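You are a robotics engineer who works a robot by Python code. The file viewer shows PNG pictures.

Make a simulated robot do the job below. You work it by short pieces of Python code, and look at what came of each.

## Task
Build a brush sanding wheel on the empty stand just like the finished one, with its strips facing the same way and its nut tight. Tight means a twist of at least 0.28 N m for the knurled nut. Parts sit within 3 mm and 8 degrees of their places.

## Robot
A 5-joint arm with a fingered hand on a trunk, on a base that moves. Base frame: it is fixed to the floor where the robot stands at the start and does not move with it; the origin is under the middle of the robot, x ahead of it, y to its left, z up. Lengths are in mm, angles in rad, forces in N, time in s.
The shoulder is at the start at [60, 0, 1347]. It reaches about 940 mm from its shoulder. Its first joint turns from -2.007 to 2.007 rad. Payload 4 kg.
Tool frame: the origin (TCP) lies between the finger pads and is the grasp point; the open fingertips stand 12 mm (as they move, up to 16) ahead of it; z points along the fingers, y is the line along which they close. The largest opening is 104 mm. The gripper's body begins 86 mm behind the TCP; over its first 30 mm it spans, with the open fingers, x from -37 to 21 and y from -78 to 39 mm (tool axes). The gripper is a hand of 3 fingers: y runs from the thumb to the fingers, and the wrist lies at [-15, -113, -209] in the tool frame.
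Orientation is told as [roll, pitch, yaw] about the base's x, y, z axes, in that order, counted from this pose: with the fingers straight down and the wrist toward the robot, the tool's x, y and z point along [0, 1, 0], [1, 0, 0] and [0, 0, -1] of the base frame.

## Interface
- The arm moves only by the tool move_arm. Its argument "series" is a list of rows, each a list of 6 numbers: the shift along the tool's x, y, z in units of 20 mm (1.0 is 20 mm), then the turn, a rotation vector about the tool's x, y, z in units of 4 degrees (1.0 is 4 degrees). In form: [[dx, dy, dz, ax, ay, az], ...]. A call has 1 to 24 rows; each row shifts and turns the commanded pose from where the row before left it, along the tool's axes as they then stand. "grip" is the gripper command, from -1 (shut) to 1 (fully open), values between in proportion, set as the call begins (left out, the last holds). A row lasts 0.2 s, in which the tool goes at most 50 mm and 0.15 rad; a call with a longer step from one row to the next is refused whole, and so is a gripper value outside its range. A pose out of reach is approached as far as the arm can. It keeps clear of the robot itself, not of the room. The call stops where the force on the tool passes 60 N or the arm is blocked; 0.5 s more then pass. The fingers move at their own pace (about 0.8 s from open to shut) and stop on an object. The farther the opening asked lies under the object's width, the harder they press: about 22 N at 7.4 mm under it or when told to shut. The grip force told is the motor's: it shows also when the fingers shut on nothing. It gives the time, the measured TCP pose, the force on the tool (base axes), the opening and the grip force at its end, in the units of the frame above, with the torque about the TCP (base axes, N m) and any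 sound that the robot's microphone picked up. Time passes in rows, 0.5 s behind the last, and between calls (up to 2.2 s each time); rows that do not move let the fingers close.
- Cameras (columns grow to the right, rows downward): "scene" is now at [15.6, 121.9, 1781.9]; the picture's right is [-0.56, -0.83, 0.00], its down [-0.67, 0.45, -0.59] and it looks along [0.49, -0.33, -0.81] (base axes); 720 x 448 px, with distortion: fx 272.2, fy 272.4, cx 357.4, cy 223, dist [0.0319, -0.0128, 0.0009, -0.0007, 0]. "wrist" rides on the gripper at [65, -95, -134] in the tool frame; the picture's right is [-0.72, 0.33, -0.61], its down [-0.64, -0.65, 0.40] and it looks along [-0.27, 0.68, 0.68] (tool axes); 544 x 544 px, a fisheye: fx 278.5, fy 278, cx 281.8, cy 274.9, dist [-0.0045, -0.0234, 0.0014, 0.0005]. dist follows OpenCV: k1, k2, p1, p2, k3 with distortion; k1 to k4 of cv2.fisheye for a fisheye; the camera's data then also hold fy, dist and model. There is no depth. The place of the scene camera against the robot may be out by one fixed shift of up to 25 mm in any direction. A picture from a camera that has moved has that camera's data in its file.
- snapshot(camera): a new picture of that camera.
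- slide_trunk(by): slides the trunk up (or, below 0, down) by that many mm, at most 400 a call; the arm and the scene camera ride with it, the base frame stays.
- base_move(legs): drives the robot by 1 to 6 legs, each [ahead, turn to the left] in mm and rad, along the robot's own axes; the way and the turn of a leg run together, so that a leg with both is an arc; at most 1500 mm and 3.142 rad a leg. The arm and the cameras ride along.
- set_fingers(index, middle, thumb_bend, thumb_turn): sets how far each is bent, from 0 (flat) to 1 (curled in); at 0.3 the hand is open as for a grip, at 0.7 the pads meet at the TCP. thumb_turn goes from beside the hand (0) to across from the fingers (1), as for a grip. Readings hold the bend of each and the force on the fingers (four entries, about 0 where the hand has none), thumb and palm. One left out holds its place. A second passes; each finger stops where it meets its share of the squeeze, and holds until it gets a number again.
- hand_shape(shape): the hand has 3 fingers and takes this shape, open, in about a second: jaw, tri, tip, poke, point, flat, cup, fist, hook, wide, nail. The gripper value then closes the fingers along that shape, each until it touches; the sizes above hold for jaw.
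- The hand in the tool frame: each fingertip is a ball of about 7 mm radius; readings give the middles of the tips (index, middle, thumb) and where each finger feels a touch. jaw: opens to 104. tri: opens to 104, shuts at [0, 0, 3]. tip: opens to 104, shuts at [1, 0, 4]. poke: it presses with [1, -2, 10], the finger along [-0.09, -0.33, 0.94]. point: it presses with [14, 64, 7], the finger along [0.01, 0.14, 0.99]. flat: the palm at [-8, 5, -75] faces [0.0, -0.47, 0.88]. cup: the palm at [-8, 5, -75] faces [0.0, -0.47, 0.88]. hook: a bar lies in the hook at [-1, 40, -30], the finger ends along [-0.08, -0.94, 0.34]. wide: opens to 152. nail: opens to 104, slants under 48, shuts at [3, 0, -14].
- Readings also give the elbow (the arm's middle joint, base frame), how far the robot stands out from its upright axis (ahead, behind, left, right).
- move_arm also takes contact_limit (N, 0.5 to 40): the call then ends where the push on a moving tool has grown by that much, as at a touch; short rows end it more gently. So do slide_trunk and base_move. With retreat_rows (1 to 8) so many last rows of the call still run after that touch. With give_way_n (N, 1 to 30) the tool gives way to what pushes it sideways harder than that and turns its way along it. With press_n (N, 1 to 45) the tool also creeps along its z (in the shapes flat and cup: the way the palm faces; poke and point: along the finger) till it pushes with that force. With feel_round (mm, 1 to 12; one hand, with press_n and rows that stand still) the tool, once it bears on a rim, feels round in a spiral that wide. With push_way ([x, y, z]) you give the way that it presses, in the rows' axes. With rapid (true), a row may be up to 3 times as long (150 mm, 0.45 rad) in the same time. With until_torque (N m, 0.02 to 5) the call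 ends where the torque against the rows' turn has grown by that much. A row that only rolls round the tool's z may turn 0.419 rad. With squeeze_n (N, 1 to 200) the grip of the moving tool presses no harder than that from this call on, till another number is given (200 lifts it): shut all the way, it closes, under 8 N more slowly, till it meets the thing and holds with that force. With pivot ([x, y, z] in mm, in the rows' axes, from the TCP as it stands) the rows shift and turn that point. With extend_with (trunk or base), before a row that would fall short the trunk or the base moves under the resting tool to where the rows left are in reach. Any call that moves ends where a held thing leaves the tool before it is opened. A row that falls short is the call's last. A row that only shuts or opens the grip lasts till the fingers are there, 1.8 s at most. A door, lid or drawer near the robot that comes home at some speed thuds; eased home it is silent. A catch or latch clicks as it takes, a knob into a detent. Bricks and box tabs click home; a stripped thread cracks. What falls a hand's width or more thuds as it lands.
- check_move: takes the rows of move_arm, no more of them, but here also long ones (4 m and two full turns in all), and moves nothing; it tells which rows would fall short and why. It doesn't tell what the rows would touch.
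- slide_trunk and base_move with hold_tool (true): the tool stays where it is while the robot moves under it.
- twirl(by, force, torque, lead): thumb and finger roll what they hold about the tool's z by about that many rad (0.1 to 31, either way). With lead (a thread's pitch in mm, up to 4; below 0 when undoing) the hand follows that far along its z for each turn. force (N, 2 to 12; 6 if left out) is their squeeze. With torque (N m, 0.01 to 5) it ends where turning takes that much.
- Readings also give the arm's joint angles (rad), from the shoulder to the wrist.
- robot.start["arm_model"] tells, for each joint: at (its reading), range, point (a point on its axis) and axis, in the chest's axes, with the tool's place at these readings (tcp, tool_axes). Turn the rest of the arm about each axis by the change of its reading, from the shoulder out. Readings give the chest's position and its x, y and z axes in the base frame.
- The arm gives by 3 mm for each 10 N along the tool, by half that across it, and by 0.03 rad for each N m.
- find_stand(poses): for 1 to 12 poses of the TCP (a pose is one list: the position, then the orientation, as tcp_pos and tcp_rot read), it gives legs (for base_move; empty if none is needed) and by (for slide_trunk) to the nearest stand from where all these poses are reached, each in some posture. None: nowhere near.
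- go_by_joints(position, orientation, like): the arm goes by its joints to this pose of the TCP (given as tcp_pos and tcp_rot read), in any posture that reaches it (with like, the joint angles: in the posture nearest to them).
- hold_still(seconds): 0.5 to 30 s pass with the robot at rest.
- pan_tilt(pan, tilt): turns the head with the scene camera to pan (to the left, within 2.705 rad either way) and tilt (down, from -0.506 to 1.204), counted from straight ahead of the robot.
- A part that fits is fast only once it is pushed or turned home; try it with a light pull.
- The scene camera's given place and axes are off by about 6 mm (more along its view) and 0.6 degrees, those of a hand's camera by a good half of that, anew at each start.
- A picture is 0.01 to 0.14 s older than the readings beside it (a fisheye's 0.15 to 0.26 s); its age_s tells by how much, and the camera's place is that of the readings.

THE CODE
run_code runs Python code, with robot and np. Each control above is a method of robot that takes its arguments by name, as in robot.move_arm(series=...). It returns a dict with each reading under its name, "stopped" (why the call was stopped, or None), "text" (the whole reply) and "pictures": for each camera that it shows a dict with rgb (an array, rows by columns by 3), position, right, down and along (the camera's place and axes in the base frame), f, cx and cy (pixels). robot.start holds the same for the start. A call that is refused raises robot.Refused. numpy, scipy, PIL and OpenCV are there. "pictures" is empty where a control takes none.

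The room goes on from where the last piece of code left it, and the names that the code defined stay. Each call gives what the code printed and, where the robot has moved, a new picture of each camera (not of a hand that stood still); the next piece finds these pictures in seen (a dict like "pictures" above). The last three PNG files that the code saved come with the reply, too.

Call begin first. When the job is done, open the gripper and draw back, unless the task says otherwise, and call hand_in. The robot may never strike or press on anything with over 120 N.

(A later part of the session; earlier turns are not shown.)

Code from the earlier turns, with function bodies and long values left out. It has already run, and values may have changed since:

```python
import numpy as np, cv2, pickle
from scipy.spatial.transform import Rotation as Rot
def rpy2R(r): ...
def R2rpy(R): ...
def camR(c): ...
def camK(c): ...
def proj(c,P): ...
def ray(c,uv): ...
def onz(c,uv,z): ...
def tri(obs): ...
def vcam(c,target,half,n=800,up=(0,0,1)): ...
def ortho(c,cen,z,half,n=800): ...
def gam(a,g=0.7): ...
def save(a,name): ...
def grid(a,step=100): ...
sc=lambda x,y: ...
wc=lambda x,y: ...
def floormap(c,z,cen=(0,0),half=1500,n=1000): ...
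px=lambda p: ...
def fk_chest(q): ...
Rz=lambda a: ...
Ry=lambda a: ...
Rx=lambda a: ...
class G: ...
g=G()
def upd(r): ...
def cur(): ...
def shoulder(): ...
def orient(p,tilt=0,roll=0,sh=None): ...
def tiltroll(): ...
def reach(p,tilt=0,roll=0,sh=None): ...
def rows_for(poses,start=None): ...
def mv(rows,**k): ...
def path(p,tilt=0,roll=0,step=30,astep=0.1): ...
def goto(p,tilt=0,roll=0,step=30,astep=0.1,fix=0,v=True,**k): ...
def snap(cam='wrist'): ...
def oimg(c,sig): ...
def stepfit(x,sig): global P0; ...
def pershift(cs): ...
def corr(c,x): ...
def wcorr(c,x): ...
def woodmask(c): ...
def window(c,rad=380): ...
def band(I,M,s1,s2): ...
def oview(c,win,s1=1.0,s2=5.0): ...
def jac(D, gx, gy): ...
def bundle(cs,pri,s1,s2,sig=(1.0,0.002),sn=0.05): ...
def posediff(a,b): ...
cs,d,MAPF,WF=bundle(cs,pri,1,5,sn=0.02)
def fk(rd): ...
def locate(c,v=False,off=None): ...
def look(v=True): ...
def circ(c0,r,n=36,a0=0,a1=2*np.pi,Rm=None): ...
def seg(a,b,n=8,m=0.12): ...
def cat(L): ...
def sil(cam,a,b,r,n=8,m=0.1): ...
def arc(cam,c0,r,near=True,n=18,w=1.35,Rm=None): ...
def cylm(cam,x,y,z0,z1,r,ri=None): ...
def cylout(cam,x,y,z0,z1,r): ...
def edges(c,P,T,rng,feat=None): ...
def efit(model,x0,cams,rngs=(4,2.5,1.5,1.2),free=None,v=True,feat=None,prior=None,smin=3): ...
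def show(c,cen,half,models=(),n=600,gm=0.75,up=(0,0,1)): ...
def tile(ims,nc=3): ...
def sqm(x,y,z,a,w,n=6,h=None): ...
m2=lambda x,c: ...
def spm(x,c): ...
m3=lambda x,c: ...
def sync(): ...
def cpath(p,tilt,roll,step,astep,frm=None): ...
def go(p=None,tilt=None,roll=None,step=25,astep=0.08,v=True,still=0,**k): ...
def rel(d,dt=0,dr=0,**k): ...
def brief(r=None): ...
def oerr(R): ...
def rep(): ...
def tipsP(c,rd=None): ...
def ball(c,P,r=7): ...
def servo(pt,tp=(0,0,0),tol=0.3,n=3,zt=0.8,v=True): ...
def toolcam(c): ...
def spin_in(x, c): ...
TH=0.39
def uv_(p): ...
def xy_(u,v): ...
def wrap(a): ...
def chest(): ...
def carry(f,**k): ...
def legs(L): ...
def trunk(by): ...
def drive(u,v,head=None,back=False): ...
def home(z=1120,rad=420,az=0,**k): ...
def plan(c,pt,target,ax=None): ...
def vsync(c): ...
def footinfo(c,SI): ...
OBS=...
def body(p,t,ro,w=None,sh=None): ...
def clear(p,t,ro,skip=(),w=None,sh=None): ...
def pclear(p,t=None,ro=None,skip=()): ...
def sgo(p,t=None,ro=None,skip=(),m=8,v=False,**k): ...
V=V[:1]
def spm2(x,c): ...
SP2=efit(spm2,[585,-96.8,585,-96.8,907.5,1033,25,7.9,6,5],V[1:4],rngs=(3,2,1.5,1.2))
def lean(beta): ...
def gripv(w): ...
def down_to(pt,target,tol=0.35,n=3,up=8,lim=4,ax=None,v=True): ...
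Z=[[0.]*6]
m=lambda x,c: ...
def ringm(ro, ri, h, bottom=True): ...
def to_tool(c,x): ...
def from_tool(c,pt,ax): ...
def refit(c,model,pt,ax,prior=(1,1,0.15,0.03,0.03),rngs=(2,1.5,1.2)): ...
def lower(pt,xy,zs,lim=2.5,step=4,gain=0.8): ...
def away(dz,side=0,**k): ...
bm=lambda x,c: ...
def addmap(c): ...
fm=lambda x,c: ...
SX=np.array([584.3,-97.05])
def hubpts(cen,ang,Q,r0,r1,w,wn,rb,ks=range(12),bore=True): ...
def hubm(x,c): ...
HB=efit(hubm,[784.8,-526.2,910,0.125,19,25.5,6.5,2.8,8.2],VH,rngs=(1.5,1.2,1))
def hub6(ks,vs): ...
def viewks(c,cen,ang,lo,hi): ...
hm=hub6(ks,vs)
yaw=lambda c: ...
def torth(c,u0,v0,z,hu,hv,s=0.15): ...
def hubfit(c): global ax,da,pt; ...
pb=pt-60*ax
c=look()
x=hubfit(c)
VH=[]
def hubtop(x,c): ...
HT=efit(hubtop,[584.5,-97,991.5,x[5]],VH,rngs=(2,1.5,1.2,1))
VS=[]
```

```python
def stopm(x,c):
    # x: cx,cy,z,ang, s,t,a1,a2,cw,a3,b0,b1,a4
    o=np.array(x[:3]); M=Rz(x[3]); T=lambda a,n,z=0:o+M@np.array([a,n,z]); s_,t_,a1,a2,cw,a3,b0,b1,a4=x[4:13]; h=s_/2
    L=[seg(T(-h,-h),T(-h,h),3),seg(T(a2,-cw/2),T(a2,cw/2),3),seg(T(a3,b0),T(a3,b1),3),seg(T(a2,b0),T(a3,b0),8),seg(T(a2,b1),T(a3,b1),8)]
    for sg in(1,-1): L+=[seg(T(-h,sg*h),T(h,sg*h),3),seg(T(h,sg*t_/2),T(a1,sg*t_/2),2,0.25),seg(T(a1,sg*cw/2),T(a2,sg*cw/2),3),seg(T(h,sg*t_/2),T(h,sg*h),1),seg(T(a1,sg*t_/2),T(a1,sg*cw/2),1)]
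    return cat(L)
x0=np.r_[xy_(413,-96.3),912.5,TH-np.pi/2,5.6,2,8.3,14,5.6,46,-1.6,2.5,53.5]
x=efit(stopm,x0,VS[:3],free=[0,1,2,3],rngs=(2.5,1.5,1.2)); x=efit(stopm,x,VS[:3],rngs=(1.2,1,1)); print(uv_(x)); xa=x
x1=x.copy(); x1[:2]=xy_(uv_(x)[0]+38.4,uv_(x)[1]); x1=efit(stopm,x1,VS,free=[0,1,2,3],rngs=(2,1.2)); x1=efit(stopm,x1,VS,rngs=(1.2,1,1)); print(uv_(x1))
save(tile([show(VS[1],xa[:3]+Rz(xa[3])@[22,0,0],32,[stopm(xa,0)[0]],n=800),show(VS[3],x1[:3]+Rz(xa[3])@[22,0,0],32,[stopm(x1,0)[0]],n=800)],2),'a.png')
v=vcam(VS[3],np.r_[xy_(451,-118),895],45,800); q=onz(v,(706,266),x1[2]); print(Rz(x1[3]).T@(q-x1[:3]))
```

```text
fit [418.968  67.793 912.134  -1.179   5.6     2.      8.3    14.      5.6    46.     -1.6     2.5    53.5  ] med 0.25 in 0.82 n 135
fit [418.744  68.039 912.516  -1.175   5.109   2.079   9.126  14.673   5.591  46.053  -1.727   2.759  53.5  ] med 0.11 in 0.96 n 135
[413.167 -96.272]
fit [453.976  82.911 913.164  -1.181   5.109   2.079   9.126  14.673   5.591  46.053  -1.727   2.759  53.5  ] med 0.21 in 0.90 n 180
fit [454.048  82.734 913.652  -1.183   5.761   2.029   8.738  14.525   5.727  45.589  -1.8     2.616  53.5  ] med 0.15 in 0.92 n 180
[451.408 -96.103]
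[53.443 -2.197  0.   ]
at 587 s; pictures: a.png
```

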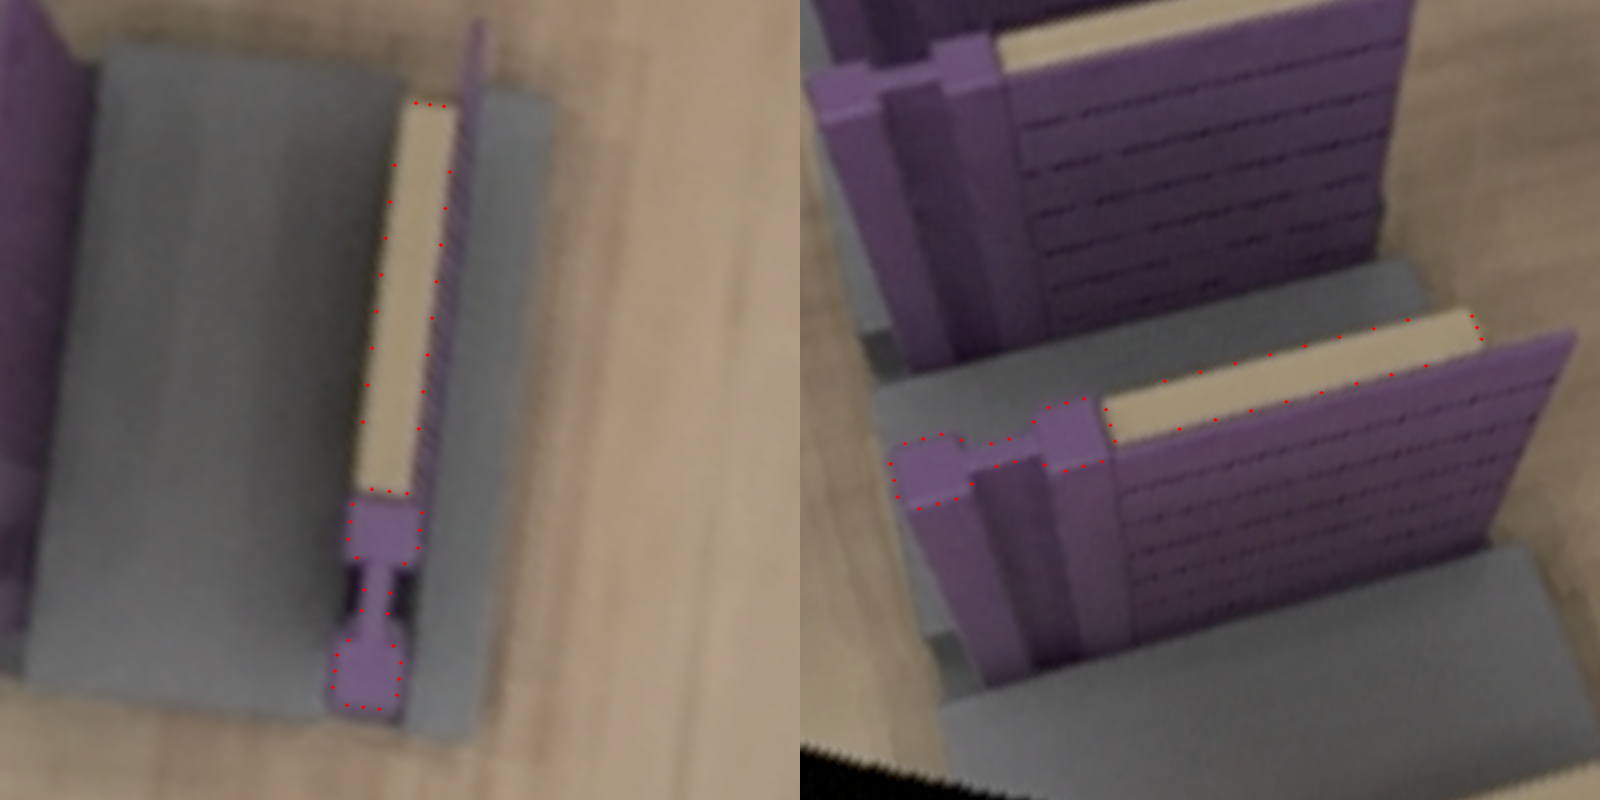

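```python
SD=[5.7,2.0,8.8,14.55,5.7,45.8,-1.78,2.65,53.5]
GS=np.array([-1.0,-0.8,3.5])
def strip_in_rack(u,v,c,vv=True):
    x=np.r_[xy_(u,v),913.2,TH-np.pi/2,SD]; return efit(stopm,x,[c],free=[0,1,3],rngs=(2.5,1.5,1.2),prior=[2,2,1,0.02]+[1]*9,v=vv)
xs=np.r_[xa[:2],913.2,TH-np.pi/2,SD]
tgt=xs[:3]+Rz(xs[3])@[30,0,-9]
sgo(np.r_[xy_(470,-150),975],0,0); sgo(tgt+[0,0,45],0,0); vsync(look())
c=down_to(GS,tgt,n=2,tol=0.5,ax=np.array([0,0,1.])); print(R2rpy(c['vt'][1]))
a=show(c,tgt+[0,0,-15],50,[stopm(xs,0)[0]],n=800)
mv(Z*3,grip=gripv(10)); mv(Z*8,grip=-1,squeeze_n=12); brief(); print(g.r['fingertips']); cg=look()
save(tile([a,show(cg,tgt+[0,0,-15],50,[stopm(xs,0)[0]],n=800)],2),'a.png')
```

```text
loc ncc 0.97 n 16630 d [-0.9  2.2 -1.7 -0.1 -1.4  2.6] tcp [427.58  42.   949.41] [-0.001  0.001  0.397]
  err [-1.65 -0.89 -0.22] ncc 0.97
  err [ 0.23 -0.04  0.7 ] ncc 0.97
[ 0.001 -0.003  0.388]
t 600.1 p [433.3, 40.3, 908.4] F [0.7, -0.1, 0.5] M [-0.03, 0.0, 0.02] w 5.3 gf 11.6 ff [6.5, 3.2, 0.1, 0.1, 9.1, 0.0] stop:  mean force: [0.45, -0.16, 0.47] touch: [[6.5, 2.7, 4.2], [-10.1, 2.4, 4.3], [0.4, -3.1, 2.2]]
[[5.7, 7.8, 2.6], [-9.6, 7.7, 2.3], [-0.2, -8.1, 2.1]]
loc ncc 0.97 n 15670 d [ 0.3  1.2  0.  -0.3 -1.2  1.8] tcp [430.42  41.64 907.21] [ 0.001 -0.004  0.388]
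at 601 s; pictures: scene, wrist, a.png
```

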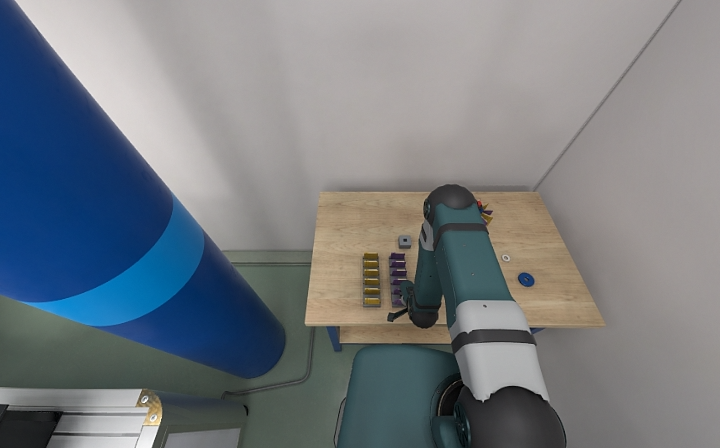

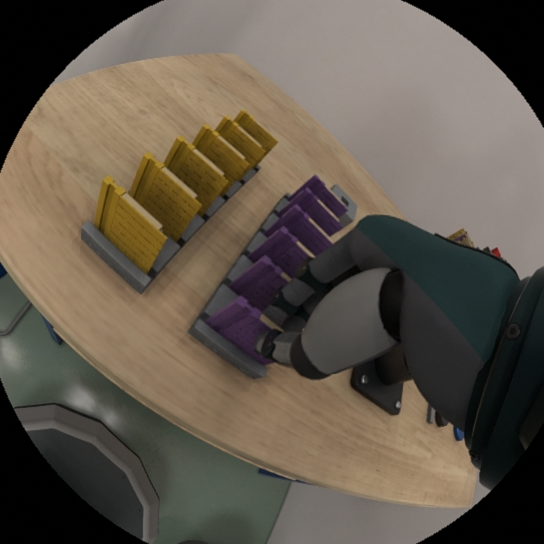

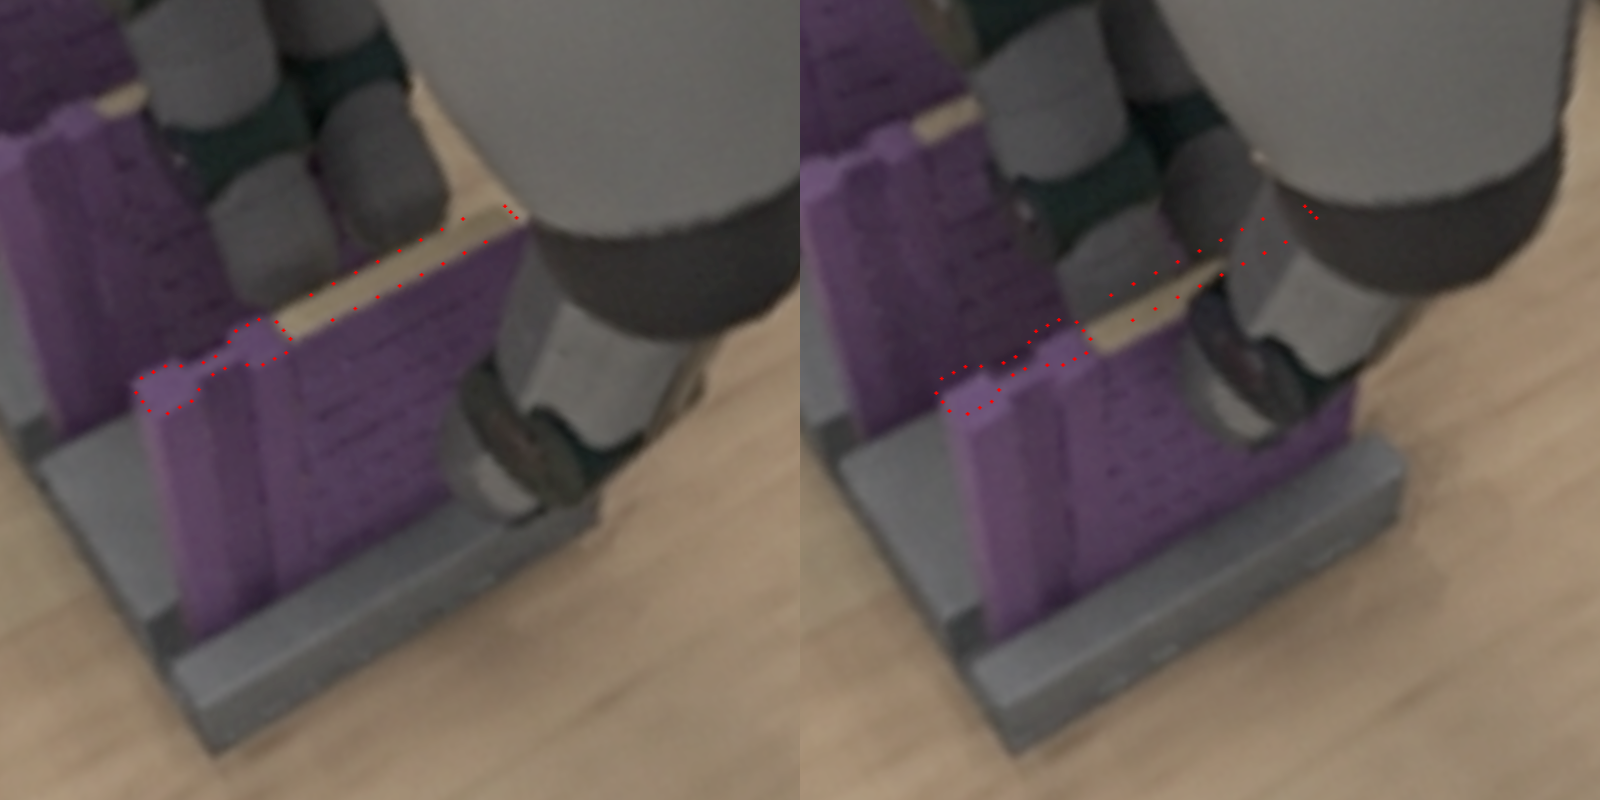

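```python
GS=np.array([-1.0,-2.3,3.5])
rel((0,0,16),step=3,contact_limit=5); rel((0,0,70),step=15,v=False); vsync(look(False))
sgo(np.r_[xy_(450,-200),1000],step=20); c=look(); brief()
p,R=c['vt']
save(grid(show(c,p+R@[5,0,25],45,n=1000)),'a.png')
```

```text
t 602.2 p [431.7, 39.8, 925.0] F [-0.1, 0.3, 0.1] M [0.0, 0.04, -0.02] w 6.1 gf 11.7 ff [6.7, 3.1, 0.0, 0.0, 9.8, 0.1] stop:  touch: [[6.0, 2.5, 3.5], [-11.0, 3.2, 2.5], [1.0, -2.2, 2.5]]
loc ncc 0.98 n 18336 d [ 0.3  1.5 -1.1  1.8 -1.2  2.8] tcp [491.6  -13.46 999.47] [ 0.002 -0.002  0.2  ]
t 606.0 p [493.3, -14.8, 1000.4] F [-0.4, -0.1, -0.6] M [0.01, -0.01, -0.02] w 6.4 gf 11.7 ff [6.6, 2.6, 0.0, 0.0, 9.2, 0.0] stop:  mean force: [0.11, 0.01, 0.0] touch: [[7.2, 2.4, 3.3], [-10.8, 2.9, 3.6], [1.7, -3.1, 1.5]]
at 606 s; pictures: scene, wrist, a.png
```

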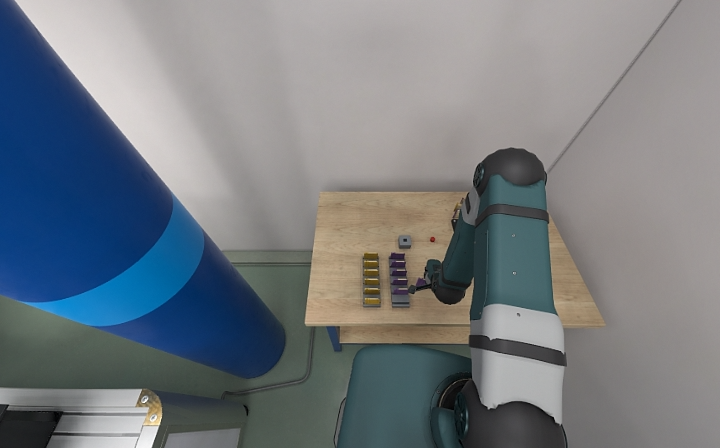

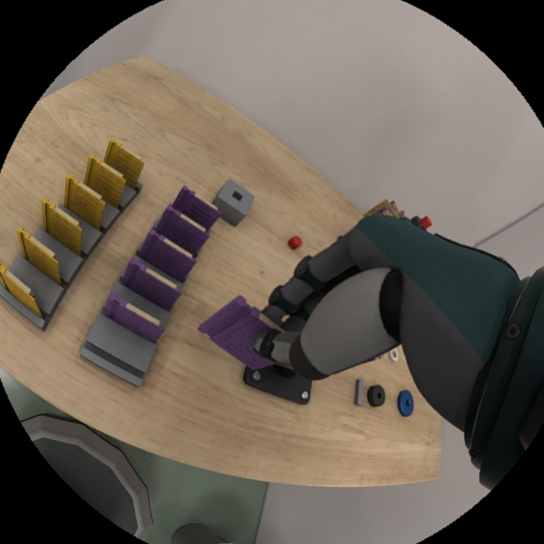

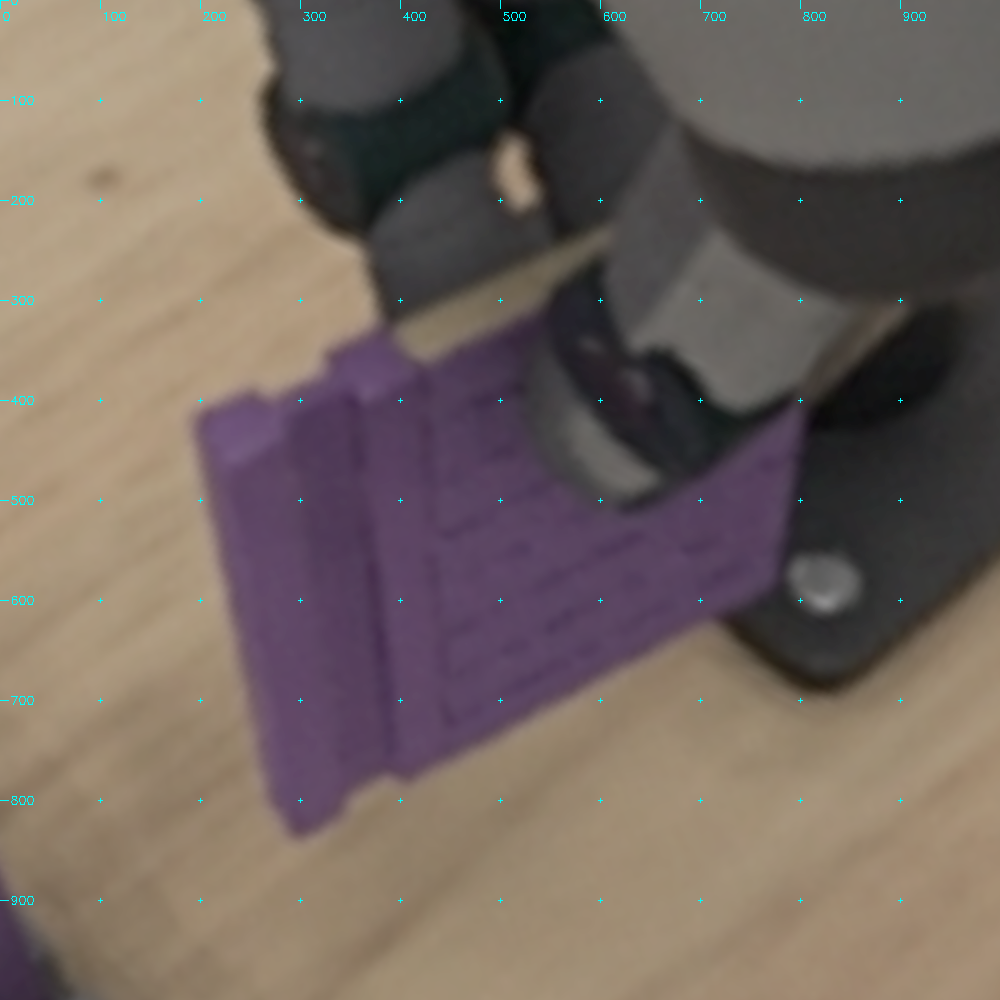

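```python
lib14=r'''
SD=[5.7,2.0,8.8,14.55,5.7,45.8,-1.78,2.65,53.5]
def sR(x): return Rot.from_rotvec([x[3],x[4],0]).as_matrix()@Rz(x[5])
def stripm(x,c):
    # x: top centre of spine (3), lean about world x,y, angle, height, outer end
    o=np.array(x[:3]); M=sR(x); H=x[6]; a4=x[7]; T=lambda a,n,z=0:o+M@np.array([a,n,z]); s_,t_,a1,a2,cw,a3,b0,b1,_=SD; h=s_/2
    L=[seg(T(-h,h,0),T(-h,h,-H),22,0.06),seg(T(-h,-h,-H),T(-h,h,-H),3,0.2),seg(T(-h,-h,-H),T(h,-h,-H),4,0.2),seg(T(h+1.5,-t_/2,-H),T(a1-1,-t_/2,-H),2,0.2),
       seg(T(a1,-cw/2,-H),T(a2,-cw/2,-H),3,0.2),seg(T(a2,-2.6,-H),T(a4,-2.6,-H),16,0.05),seg(T(a4,-2.3,-H*0.45),T(a4,-2.3,-H),10,0.08),
       seg(T(-h,h),T(h,h),4,0.2),seg(T(h+1,t_/2),T(a1-2,t_/2),2,0.1),seg(T(a1,cw/2),T(a2,cw/2),3,0.2),seg(T(a2,b0),T(a2,b1),3,0.2),seg(T(a2,b0),T(a2+12,b0),6,0.1),seg(T(a2,b1),T(a2+18,b1),7,0.1)]
    return cat(L)
def s_tool(c,x):
    p,R=c['vt']; return R.T@(np.array(x[:3])-p),R.T@sR(x)
def s_world(c,st,H,a4):
    p,R=c['vt']; M=R@st[1]; a=M[:,2]; Q=Rot.from_rotvec([-a[1],a[0],0]).as_matrix(); e=Q.T@M[:,0]
    return np.r_[p+R@st[0],-a[1],a[0],np.arctan2(e[1],e[0]),H,a4]
'''
exec(lib14); open('lib14.py','w').write(lib14)
st0=s_tool(cg,np.r_[xs[:2]+xy_(-1.6,0),913.2,0,0,xs[3]]); print(st0)
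for H in (58,59,60):
    x=efit(stripm,s_world(c,st0,H,53.5),[c],free=[0,1,2,3,4,5],rngs=(4,3,2,1.5,1.2),prior=[2,2,0.1,0.1,0.1,0.1,1,1]); st=s_tool(c,x); print(st[0],st[1][:,2],st[1][:,0])
x=efit(stripm,x,[c],rngs=(1.5,1.2),prior=[2,2,0.1,0.1,0.1,0.1,3,1]); st=s_tool(c,x); print(st[0],st[1][:,2],st[1][:,0])
save(show(c,p+R@[5,0,25],45,[stripm(x,c)[0]],n=1000),'a.png')
```

```text
(array([28.86 , -2.396, -5.959]), array([[-1.   ,  0.002,  0.001],
       [ 0.002,  1.   ,  0.004],
       [-0.001,  0.004, -1.   ]]))
fit [ 482.955   14.735 1005.466   -0.005    0.03    -1.374   58.      53.5  ] med 0.10 in 0.95 n 91
[29.365 -2.848 -5.942] [ 0.001  0.032 -0.999] [-1.    -0.004 -0.001]
fit [ 482.94    14.765 1005.476   -0.007    0.02    -1.377   59.      53.5  ] med 0.09 in 0.95 n 91
[29.398 -2.857 -5.952] [ 0.005  0.022 -1.   ] [-1.    -0.007 -0.005]
fit [ 482.927   14.795 1005.486   -0.009    0.01    -1.381   60.      53.5  ] med 0.09 in 0.93 n 91
[29.43  -2.864 -5.961] [ 0.009  0.013 -1.   ] [-1.    -0.01  -0.009]
fit [ 482.895   14.797 1005.484   -0.011   -0.007   -1.382   62.024   53.896] med 0.09 in 0.96 n 93
[29.438 -2.895 -5.96 ] [ 0.014 -0.003 -1.   ] [-1.    -0.012 -0.014]
at 606 s; pictures: a.png
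```

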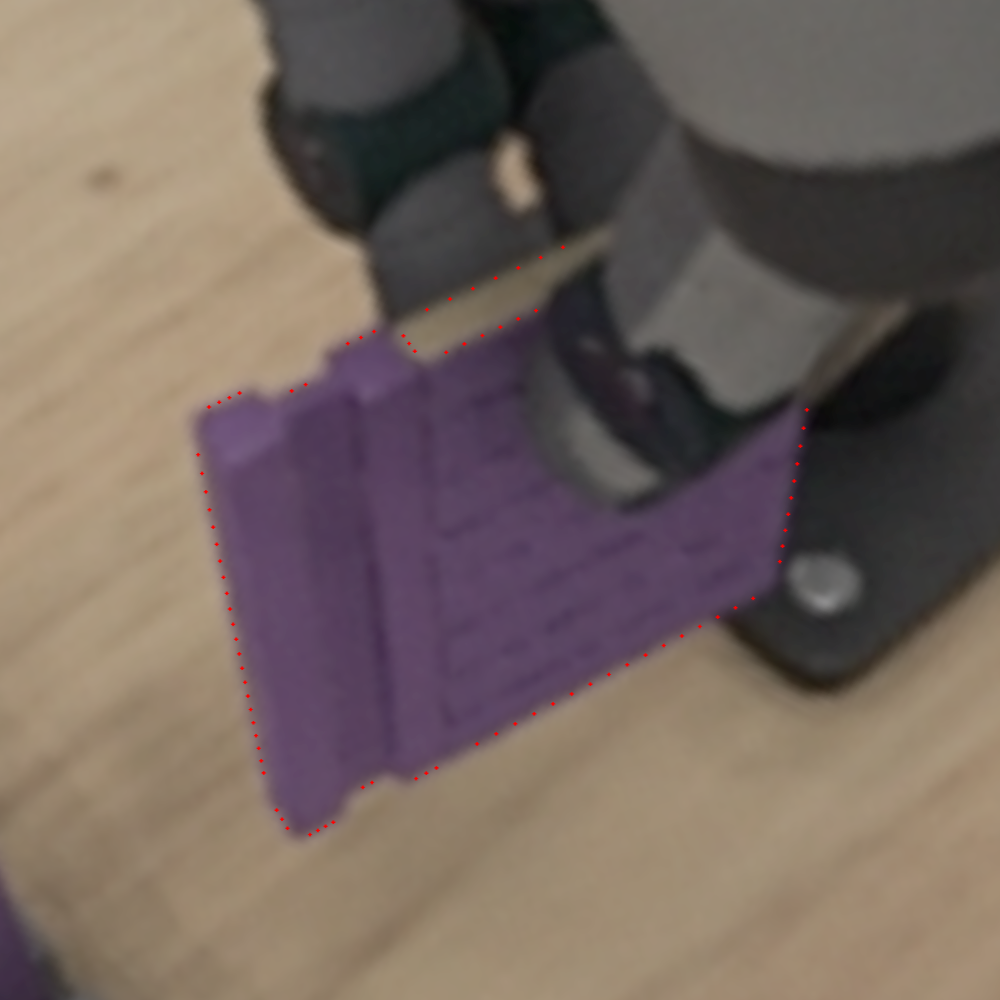

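```python
cand=[i for i,k in enumerate(g.log) if 'vt' in k and np.hypot(*(k['vt'][0][:2]-[768,-207]))<12 and k['vt'][0][2]<935]; print(cand)
MV=[g.log[cand[0]],g.log[cand[-2]],g.log[cand[-1]],cs[0],cs[1],V[4]]
def wheelm(ks):
    def f(x,c):
        L=[]
        for k in ks:
            M=Rz(x[2]+k*np.pi/6); T=lambda a,n,z:np.array([x[0],x[1],z])+M@np.array([a,n,0])
            L+=[seg(T(x[5],-2.3,x[3]),T(x[5],-2.3,x[4]),8),seg(T(69,-2.3,x[3]),T(x[5],-2.3,x[3]),3),seg(T(55,-2.3,x[4]),T(x[5],-2.3,x[4]),5)]
        return cat(L)
    return f
save(tile([grid(gam(ortho(k,(874.6,-118.3),992,100,600))) for k in (cs[0],V[4],cs[1])]),'a.png')
```

```text
[75, 76, 77, 78, 79, 80, 81, 82]
at 606 s; pictures: a.png
```

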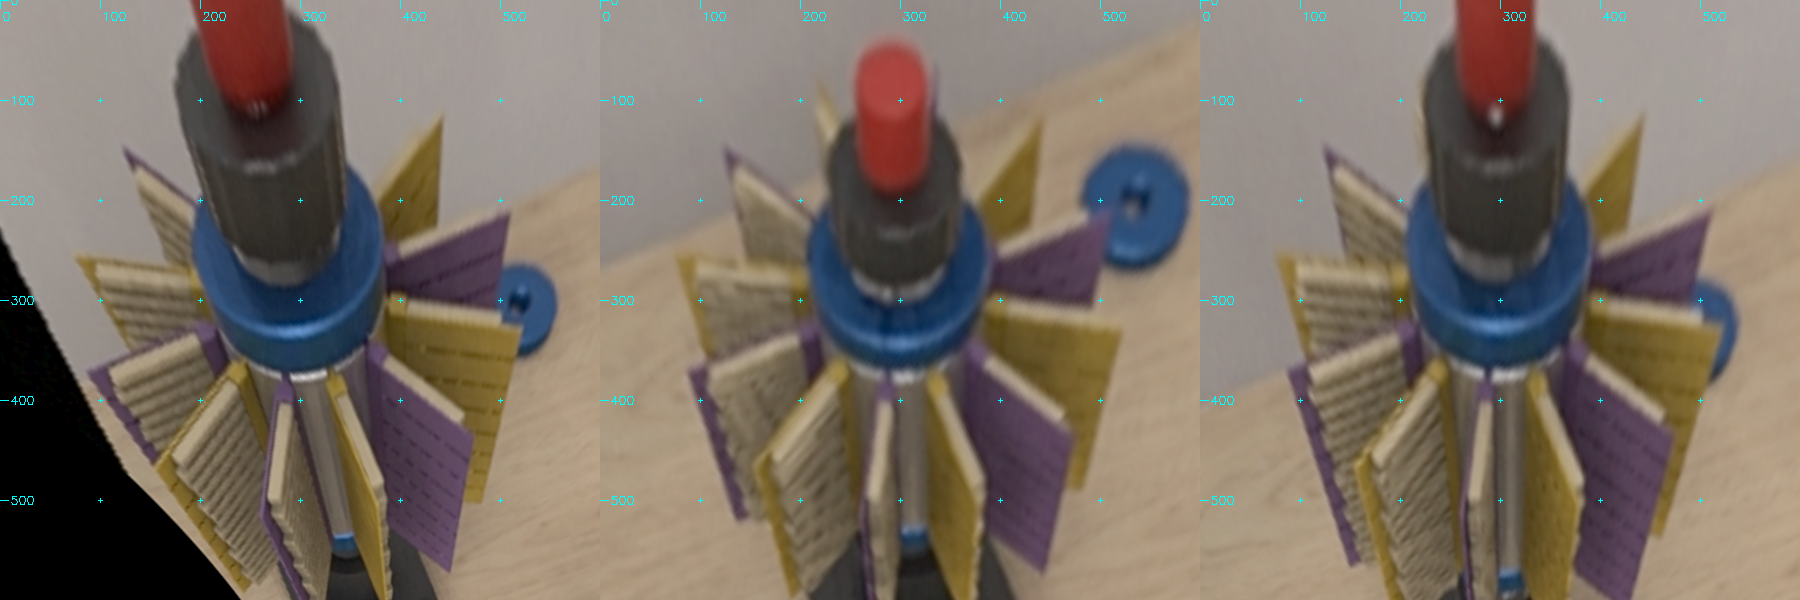

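```python
def wm(x,c):
    v=c['position'][:2]-np.array([878.6,-117.3]); a0=np.arctan2(v[1],v[0])
    return wheelm([k for k in range(12) if 0.35<wrap(TH+k*np.pi/6-a0)<1.25])(x,c)
WM=efit(wm,[878.6,-117.3,TH,992,932,75.7],MV,rngs=(3,2,1.5,1.2),prior=[0.5,0.5,1,5,5,1])
def topm(x,c):
    cx,cy=x[:2]; L=[arc(c,(cx,cy,x[2]),29.8,w=1.0),arc(c,(cx,cy,x[3]),29.8,w=1.0),arc(c,(cx,cy,x[4]),20,w=1.0),arc(c,(cx,cy,x[5]),20,w=1.0),arc(c,(cx,cy,x[6]),9.6,w=1.0),arc(c,(cx,cy,x[7]),9.3,False),sil(c,(cx,cy,1024),(cx,cy,1037),9.6),sil(c,(cx,cy,1009),(cx,cy,1021),20)]
    return cat(L)
TM=efit(topm,[878.6,-117.3,992.5,1002,1008.5,1022,1024,1039],[MV[0],cs[0],cs[1],V[4]],rngs=(2,1.5,1.2))
save(tile([show(k,(878.6,-117.3,975),95,[wm(WM,k)[0],topm(TM,k)[0]],n=900) for k in (MV[0],MV[2])]+[show(k,(878.6,-117.3,1015),40,[topm(TM,k)[0]],n=900) for k in (MV[0],cs[0])],2),'a.png')
```

```text
fit [ 876.615 -116.025    0.399  992.913  933.235   76.974] med 0.23 in 0.81 n 166
fit [ 876.801 -117.862  994.439 1002.423 1009.893 1022.594 1025.306 1040.448] med 0.27 in 0.75 n 560
at 606 s; pictures: a.png
```

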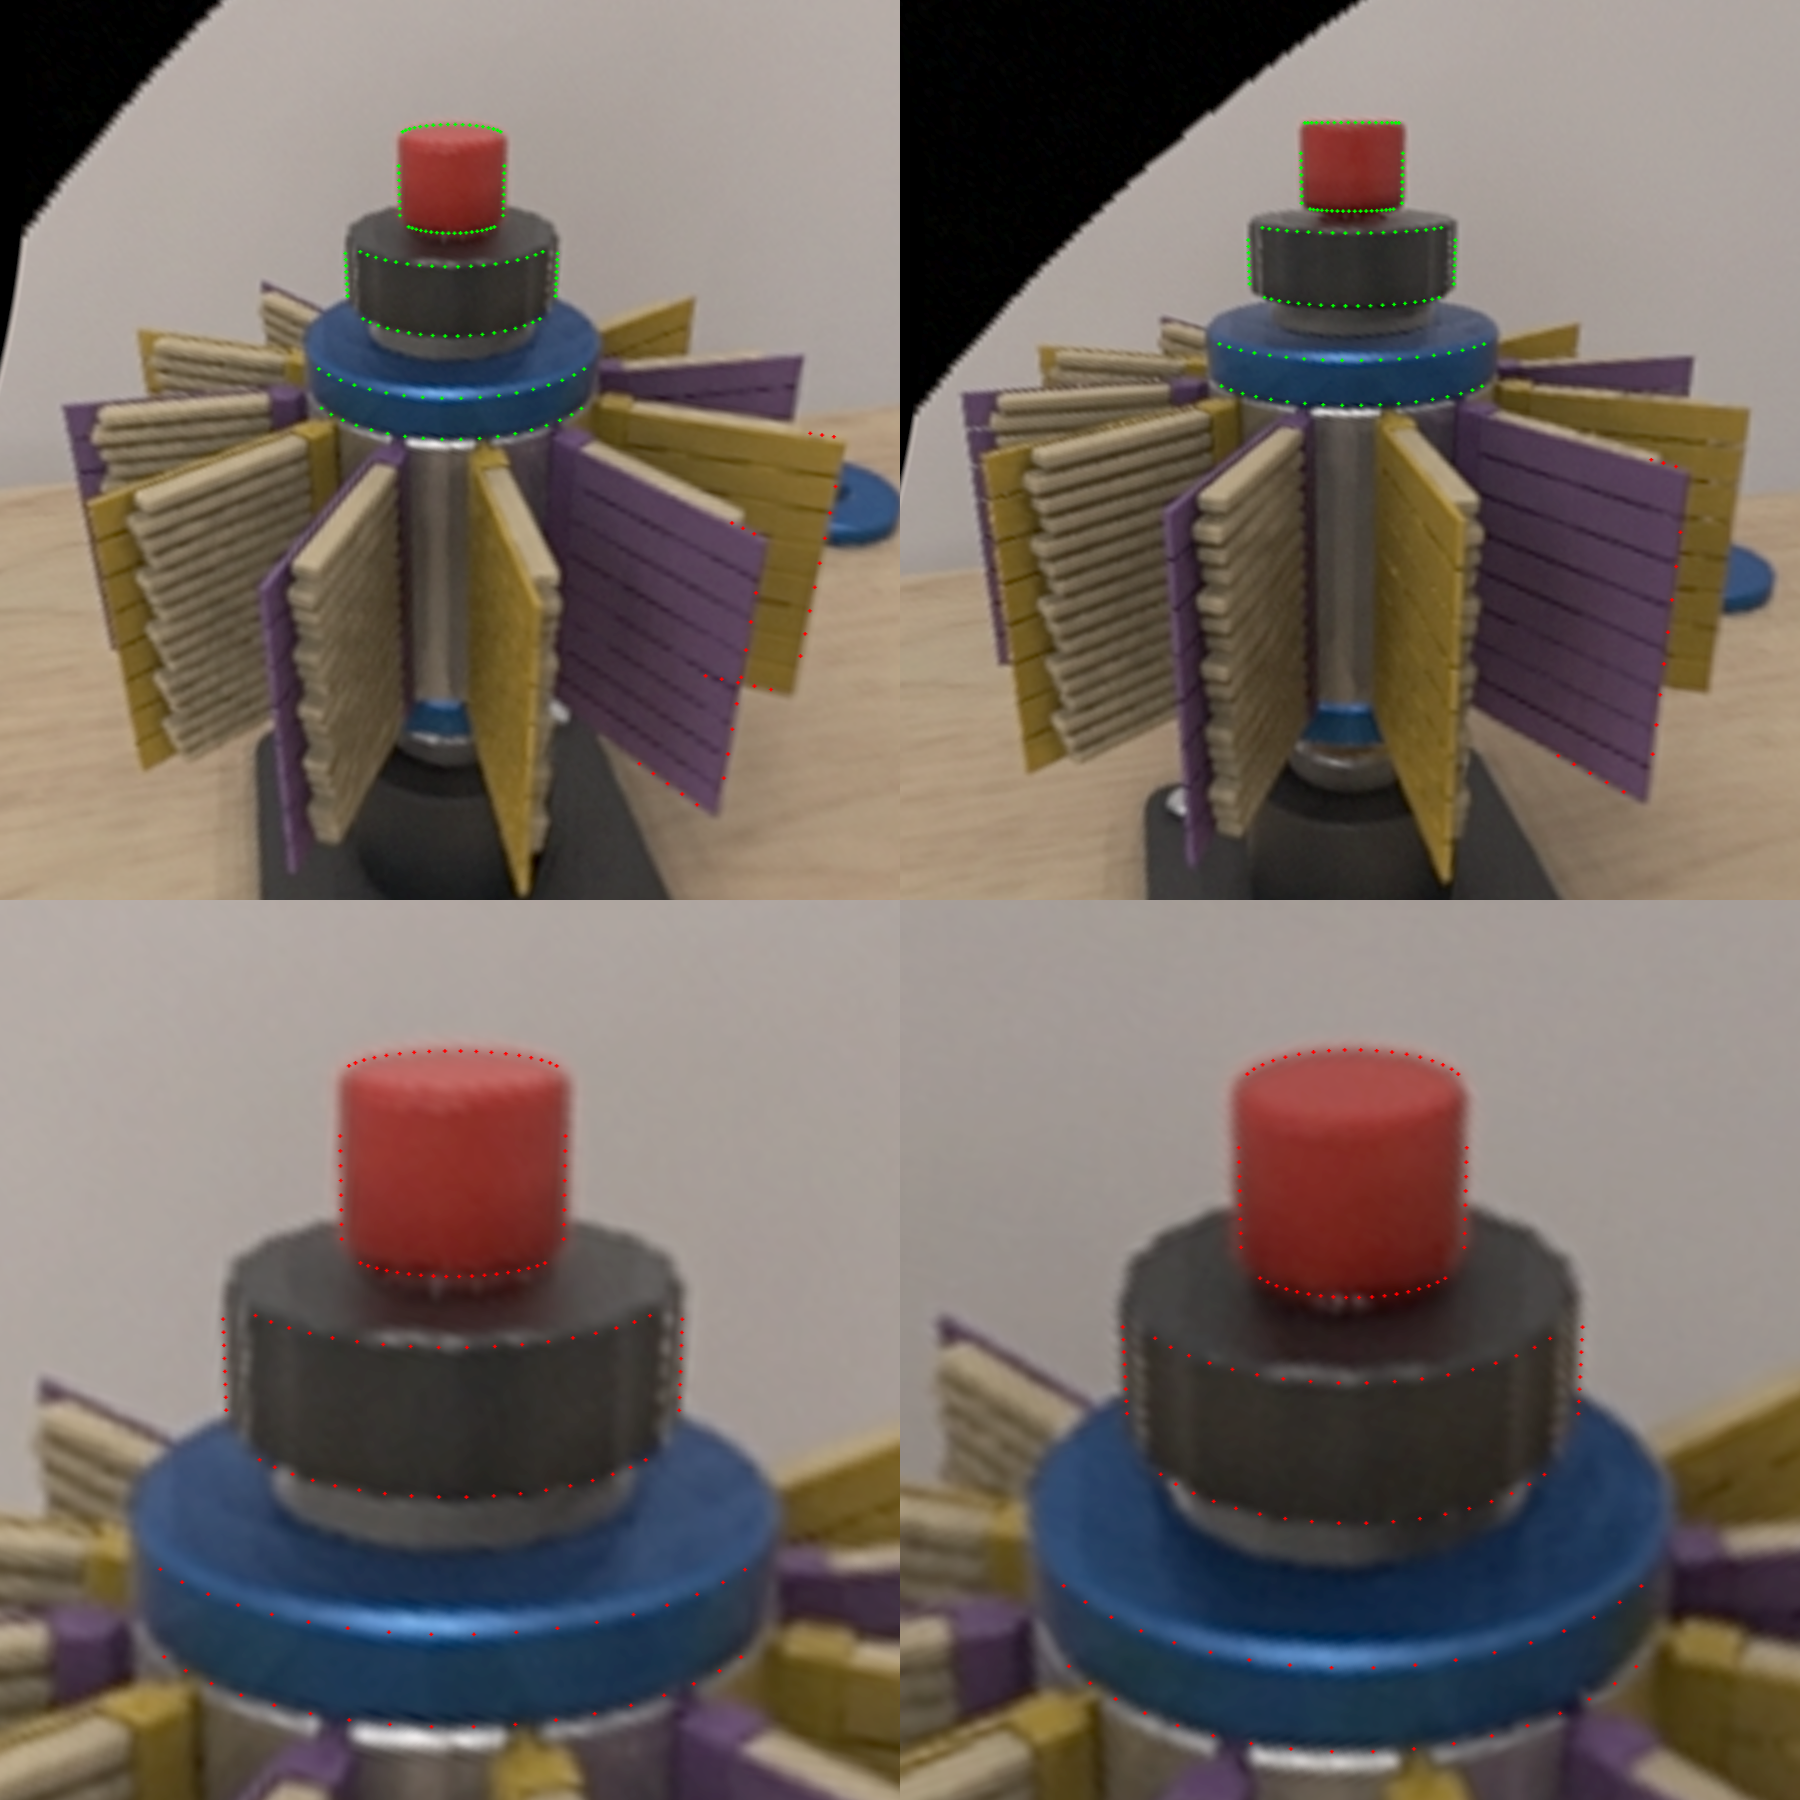

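```python
SH,SA=59.7,53.8; RS=22.25
def sfit(c,st,rngs=(2.5,1.5,1.2),v=False):
    x=efit(stripm,s_world(c,st,SH,SA),[c],free=[0,1,2,3,4,5],rngs=rngs,prior=[2,2,0.1,0.05,0.05,0.05,1,1],v=v); return x,s_tool(c,x)
def visks(c,HT,lo=-2.2,hi=2.2): return viewks(c,HT[:3],HT[3],lo,hi)
def hfit(c,HT,rngs=(2,1.5,1.2,1),v=False,free=(0,1,3),ks=None):
    ks=visks(c,HT,-2.3,0.6) if ks is None else ks
    return efit(lambda x,c:hubpts(x[:3],x[3],np.eye(3),*HB[4:9],ks=ks,bore=False),HT,[c],free=list(free),rngs=rngs,v=v)
def slot_for(ang,HT):
    k=round((ang-HT[3])/(np.pi/6)); a=HT[3]+k*np.pi/6; return a,HT[:3]+RS*np.array([np.cos(a),np.sin(a),0])
def sbot(st): return st[0]-SH*st[1][:,2]
def splan(c,st,HT,h,ax=True):
    d,Rn=plan(c,sbot(st),HT[:3]+[0,0,h],st[1][:,2] if ax else None)
    for i in range(2):
        e=Rn@st[1][:,0]; ang=np.arctan2(e[1],e[0]); a,P=slot_for(ang-(0.05 if i==0 else 0),HT); d,Rn=plan(c,sbot(st),P+[0,0,h],st[1][:,2] if ax else None)
    e=Rn@st[1][:,0]; return d,wrap(np.arctan2(e[1],e[0])-a),P
def sstate(c,st,HT):
    x,st=sfit(c,st); H2=hfit(c,HT); a,P=slot_for(x[5],H2); b=x[:3]-SH*sR(x)[:,2]; e=Rz(a).T@(b-P)
    print('  spine-slot rad,tan,h',e.round(2),'yaw %.3f lean %.3f %.3f'%(wrap(x[5]-a),x[3],x[4]),'hub',H2.round(3),'in hand',st[0].round(2),'ncc %.2f'%c['ncc']); return x,st,H2,e
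def spic(c,x,H2,half=22,n=800):
    b=x[:3]-SH*sR(x)[:,2]; return show(c,b,half,[stripm(x,c)[0],hubtop(H2,c)[0]],n=n,gm=0.6)
x,st=sfit(c,st0,rngs=(4,3,2,1.5,1.2),v=True); vsync(c)
sgo(g.cmd[0]+[0,0,105]); c=look(False); d,dy,P=splan(c,st,HT,55); print(d,dy); sgo(g.cmd[0]+d[:3],g.cmd[1]+d[3],g.cmd[2]+d[4],step=20); c=look(); vsync(c)
x,st=sfit(c,st); d,dy,P=splan(c,st,HT,14); print(d,dy); rel(d[:3],d[3],d[4],step=10,contact_limit=3,v=False); c=look()
x,st,HT,e=sstate(c,st,HT)
save(spic(c,x,HT,40,1000),'a.png')
```

```text
fit [ 482.916   14.738 1005.462   -0.007    0.013   -1.376   59.7     53.8  ] med 0.09 in 0.95 n 91
[ 85.414 -75.401  -3.074  -1.31   -3.135] -2.9589519457807087
t 616.6 p [576.7, -84.3, 1101.9] F [-0.6, 1.0, -0.2] M [-0.02, 0.01, 0.02] w 5.8 gf 11.9 ff [7.0, 2.6, 0.0, 0.0, 9.6, 0.1] stop:  touch: [[7.8, 3.2, 3.5], [-10.9, 2.8, 2.9], [1.4, -2.9, 2.2]] out of reach, approached as far as the arm can: row 16 (row 16: joint 5 at its end (1 is at the shoulder); short by 3.0 mm and 0.07 rad)
loc ncc 0.98 n 22563 d [-3.8  0.2  0.3  2.6 -0.8  0.2] tcp [ 571.22  -86.11 1102.02] [0.079 0.032 3.123]
[ -3.597  37.257 -41.344  -0.066  -0.152] -0.20818410144434685
t 618.1 p [574.6, -76.5, 1093.7] F [0.1, 0.7, -0.4] M [0.0, 0.04, -0.01] w 5.8 gf 11.9 ff [6.9, 2.6, 0.0, 0.1, 9.5, 0.1] stop:  touch: [[7.1, 3.4, 2.6], [-10.5, 2.9, 2.7], [0.6, -2.8, 1.7]] out of reach, approached as far as the arm can: row 2 (row 2: joint 5 at its end (1 is at the shoulder); short by 8.0 mm and 0.052 rad)
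loc ncc 0.98 n 22549 d [-3.9  0.7 -0.5  1.1 -1.6 -0.5] tcp [ 569.79  -77.06 1094.68] [ 0.078  0.016 -3.137]
  spine-slot rad,tan,h [-36.99   6.8   50.98] yaw 0.146 lean -0.087 -0.057 hub [584.595 -96.798 992.512   0.928] in hand [28.93 -2.88 -5.91] ncc 0.98
at 619 s; pictures: scene, wrist, a.png
```

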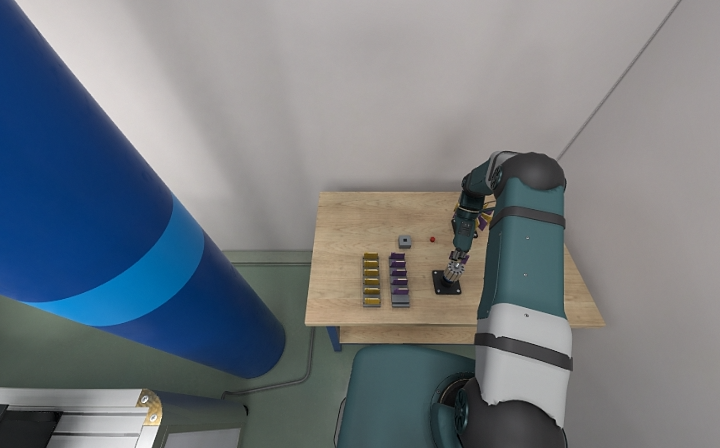

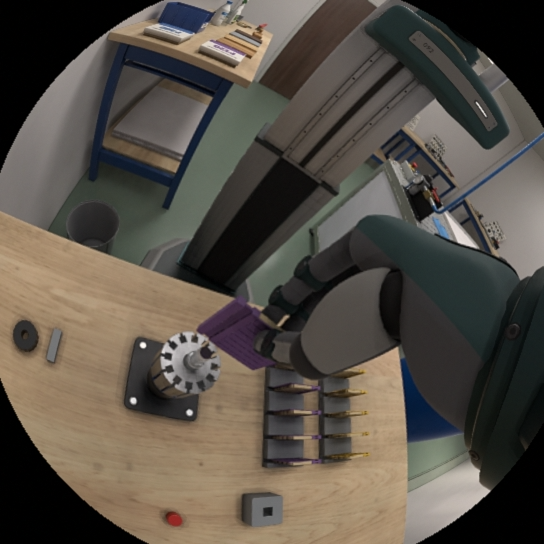

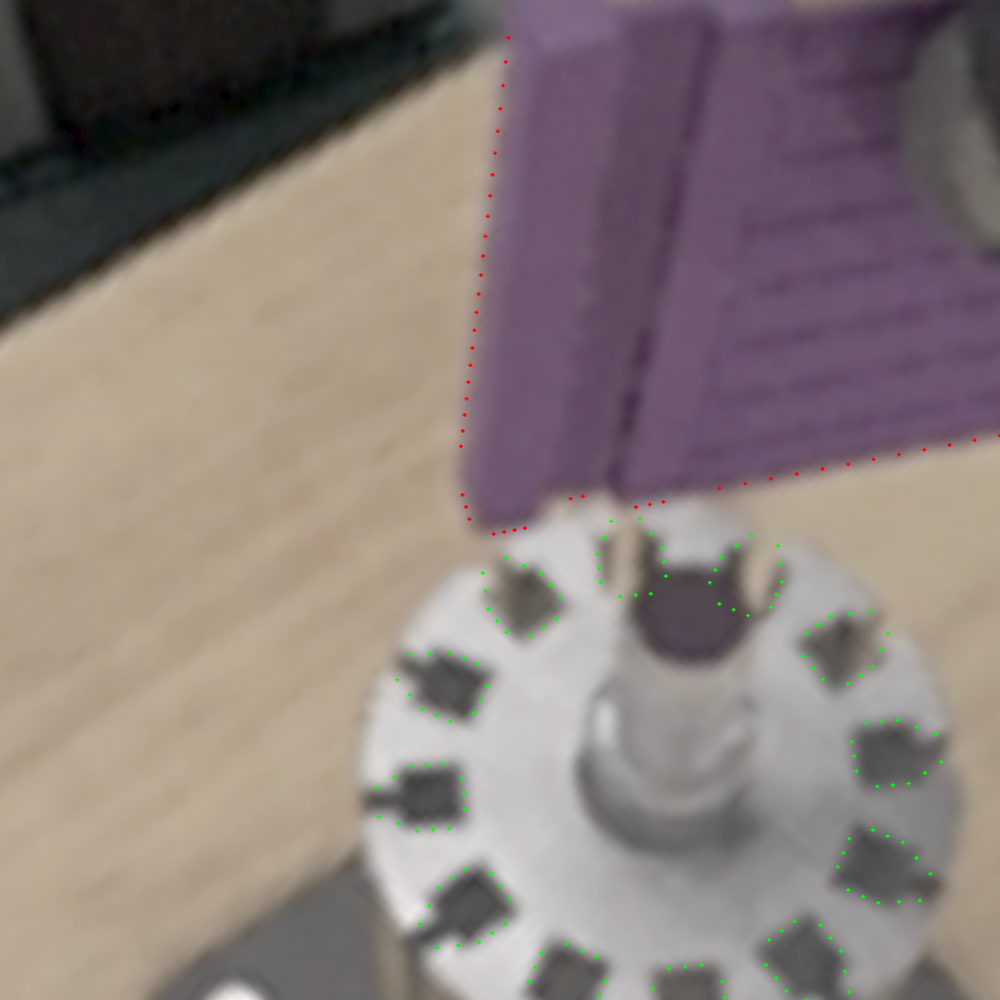

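```python
lib9=r'''
def plan(c,pt,target,ax=None):
    p,R=c['vt']; E=R@orient(*g.cmd).T; pt=np.array(pt,float); target=np.array(target,float)
    def f(d):
        Rn=E@orient(g.cmd[0]+d[:3],g.cmd[1]+d[3],g.cmd[2]+d[4])
        return np.r_[p+d[:3]+Rn@pt-target,100*((Rn@ax)[:2] if ax is not None else d[3:])]
    d=np.r_[target-p-R@pt,0,0]
    for i in range(8):
        r=f(d); J=np.array([(f(d+h)-r)/h.sum() for h in np.diag([0.01]*3+[1e-5]*2)]).T; d=d-np.linalg.solve(J,r)
    assert np.abs(f(d)).max()<0.01 and np.abs(d[3:]).max()<0.2,('plan',d)
    return d,E@orient(g.cmd[0]+d[:3],g.cmd[1]+d[3],g.cmd[2]+d[4])
def vsync(c):
    t,ro=tiltroll(); g.cmd=[c['vt'][0].copy(),t,ro]
'''
exec(lib9); open('lib9.py','w').write(lib9)
sync(); print(g.cmd,g.r['joint angles'])
print(pclear(g.cmd[0]+[0,0,40],g.cmd[1],g.cmd[2]+0.1))
sgo(g.cmd[0]+[0,0,40],g.cmd[1],g.cmd[2]+0.1,v=True)
print(pclear((600,-130,1135),0,0))
sgo((600,-130,1135),0,0,v=True,astep=0.07); c=look(); vsync(c); print(g.cmd)
x,st=sfit(c,st,v=True); print(st)
```

```text
[array([ 574.6,  -76.5, 1093.7]), np.float64(-1.282113722159068), -3.009] [0.079, 1.189, 0.0, 1.283, 0.0, 1.306, -3.009]
((np.float64(57.74230272450363), 'thumb', 'spindle'), np.float64(594.3188422467964), np.float64(599.9252646064699))
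t 619.5 p [573.6, -76.0, 1136.2] F [0.8, -0.4, -0.3] M [-0.02, -0.01, 0.0] w 5.8 gf 12.3 ff [6.9, 2.5, 0.1, 0.1, 9.6, 0.0] stop:  touch: [[6.8, 3.1, 2.7], [-11.1, 2.7, 3.2], [1.7, -3.4, 1.6]]
((np.float64(81.97150004541874), 'fing', 'spindle'), np.float64(396.71195881733576), np.float64(590.8479328941611))
t 629.2 p [600.3, -130.6, 1137.3] F [-0.1, 0.1, 0.0] M [0.02, 0.01, -0.03] w 5.5 gf 11.8 ff [6.8, 3.2, 0.0, 0.0, 10.1, 0.0] stop:  touch: [[7.2, 3.1, 2.8], [-10.5, 3.6, 2.9], [1.7, -3.1, 2.2]]
loc ncc 0.98 n 19825 d [ 0.2  0.4  0.1 -0.2 -0.4  1.7] tcp [ 599.62 -131.27 1137.59] [ 0.    -0.    -0.077]
[array([ 599.62 , -131.269, 1137.587]), np.float64(-0.0001137221590680193), 0.0]
fit [ 600.808 -102.62  1141.431    0.011    0.061   -1.653   59.7     53.8  ] med 0.13 in 0.96 n 91
(array([28.656, -1.018, -3.84 ]), array([[-1.   , -0.005, -0.006],
       [-0.006,  0.998,  0.062],
       [ 0.006,  0.062, -0.998]]))
at 630 s; pictures: scene, wrist
```

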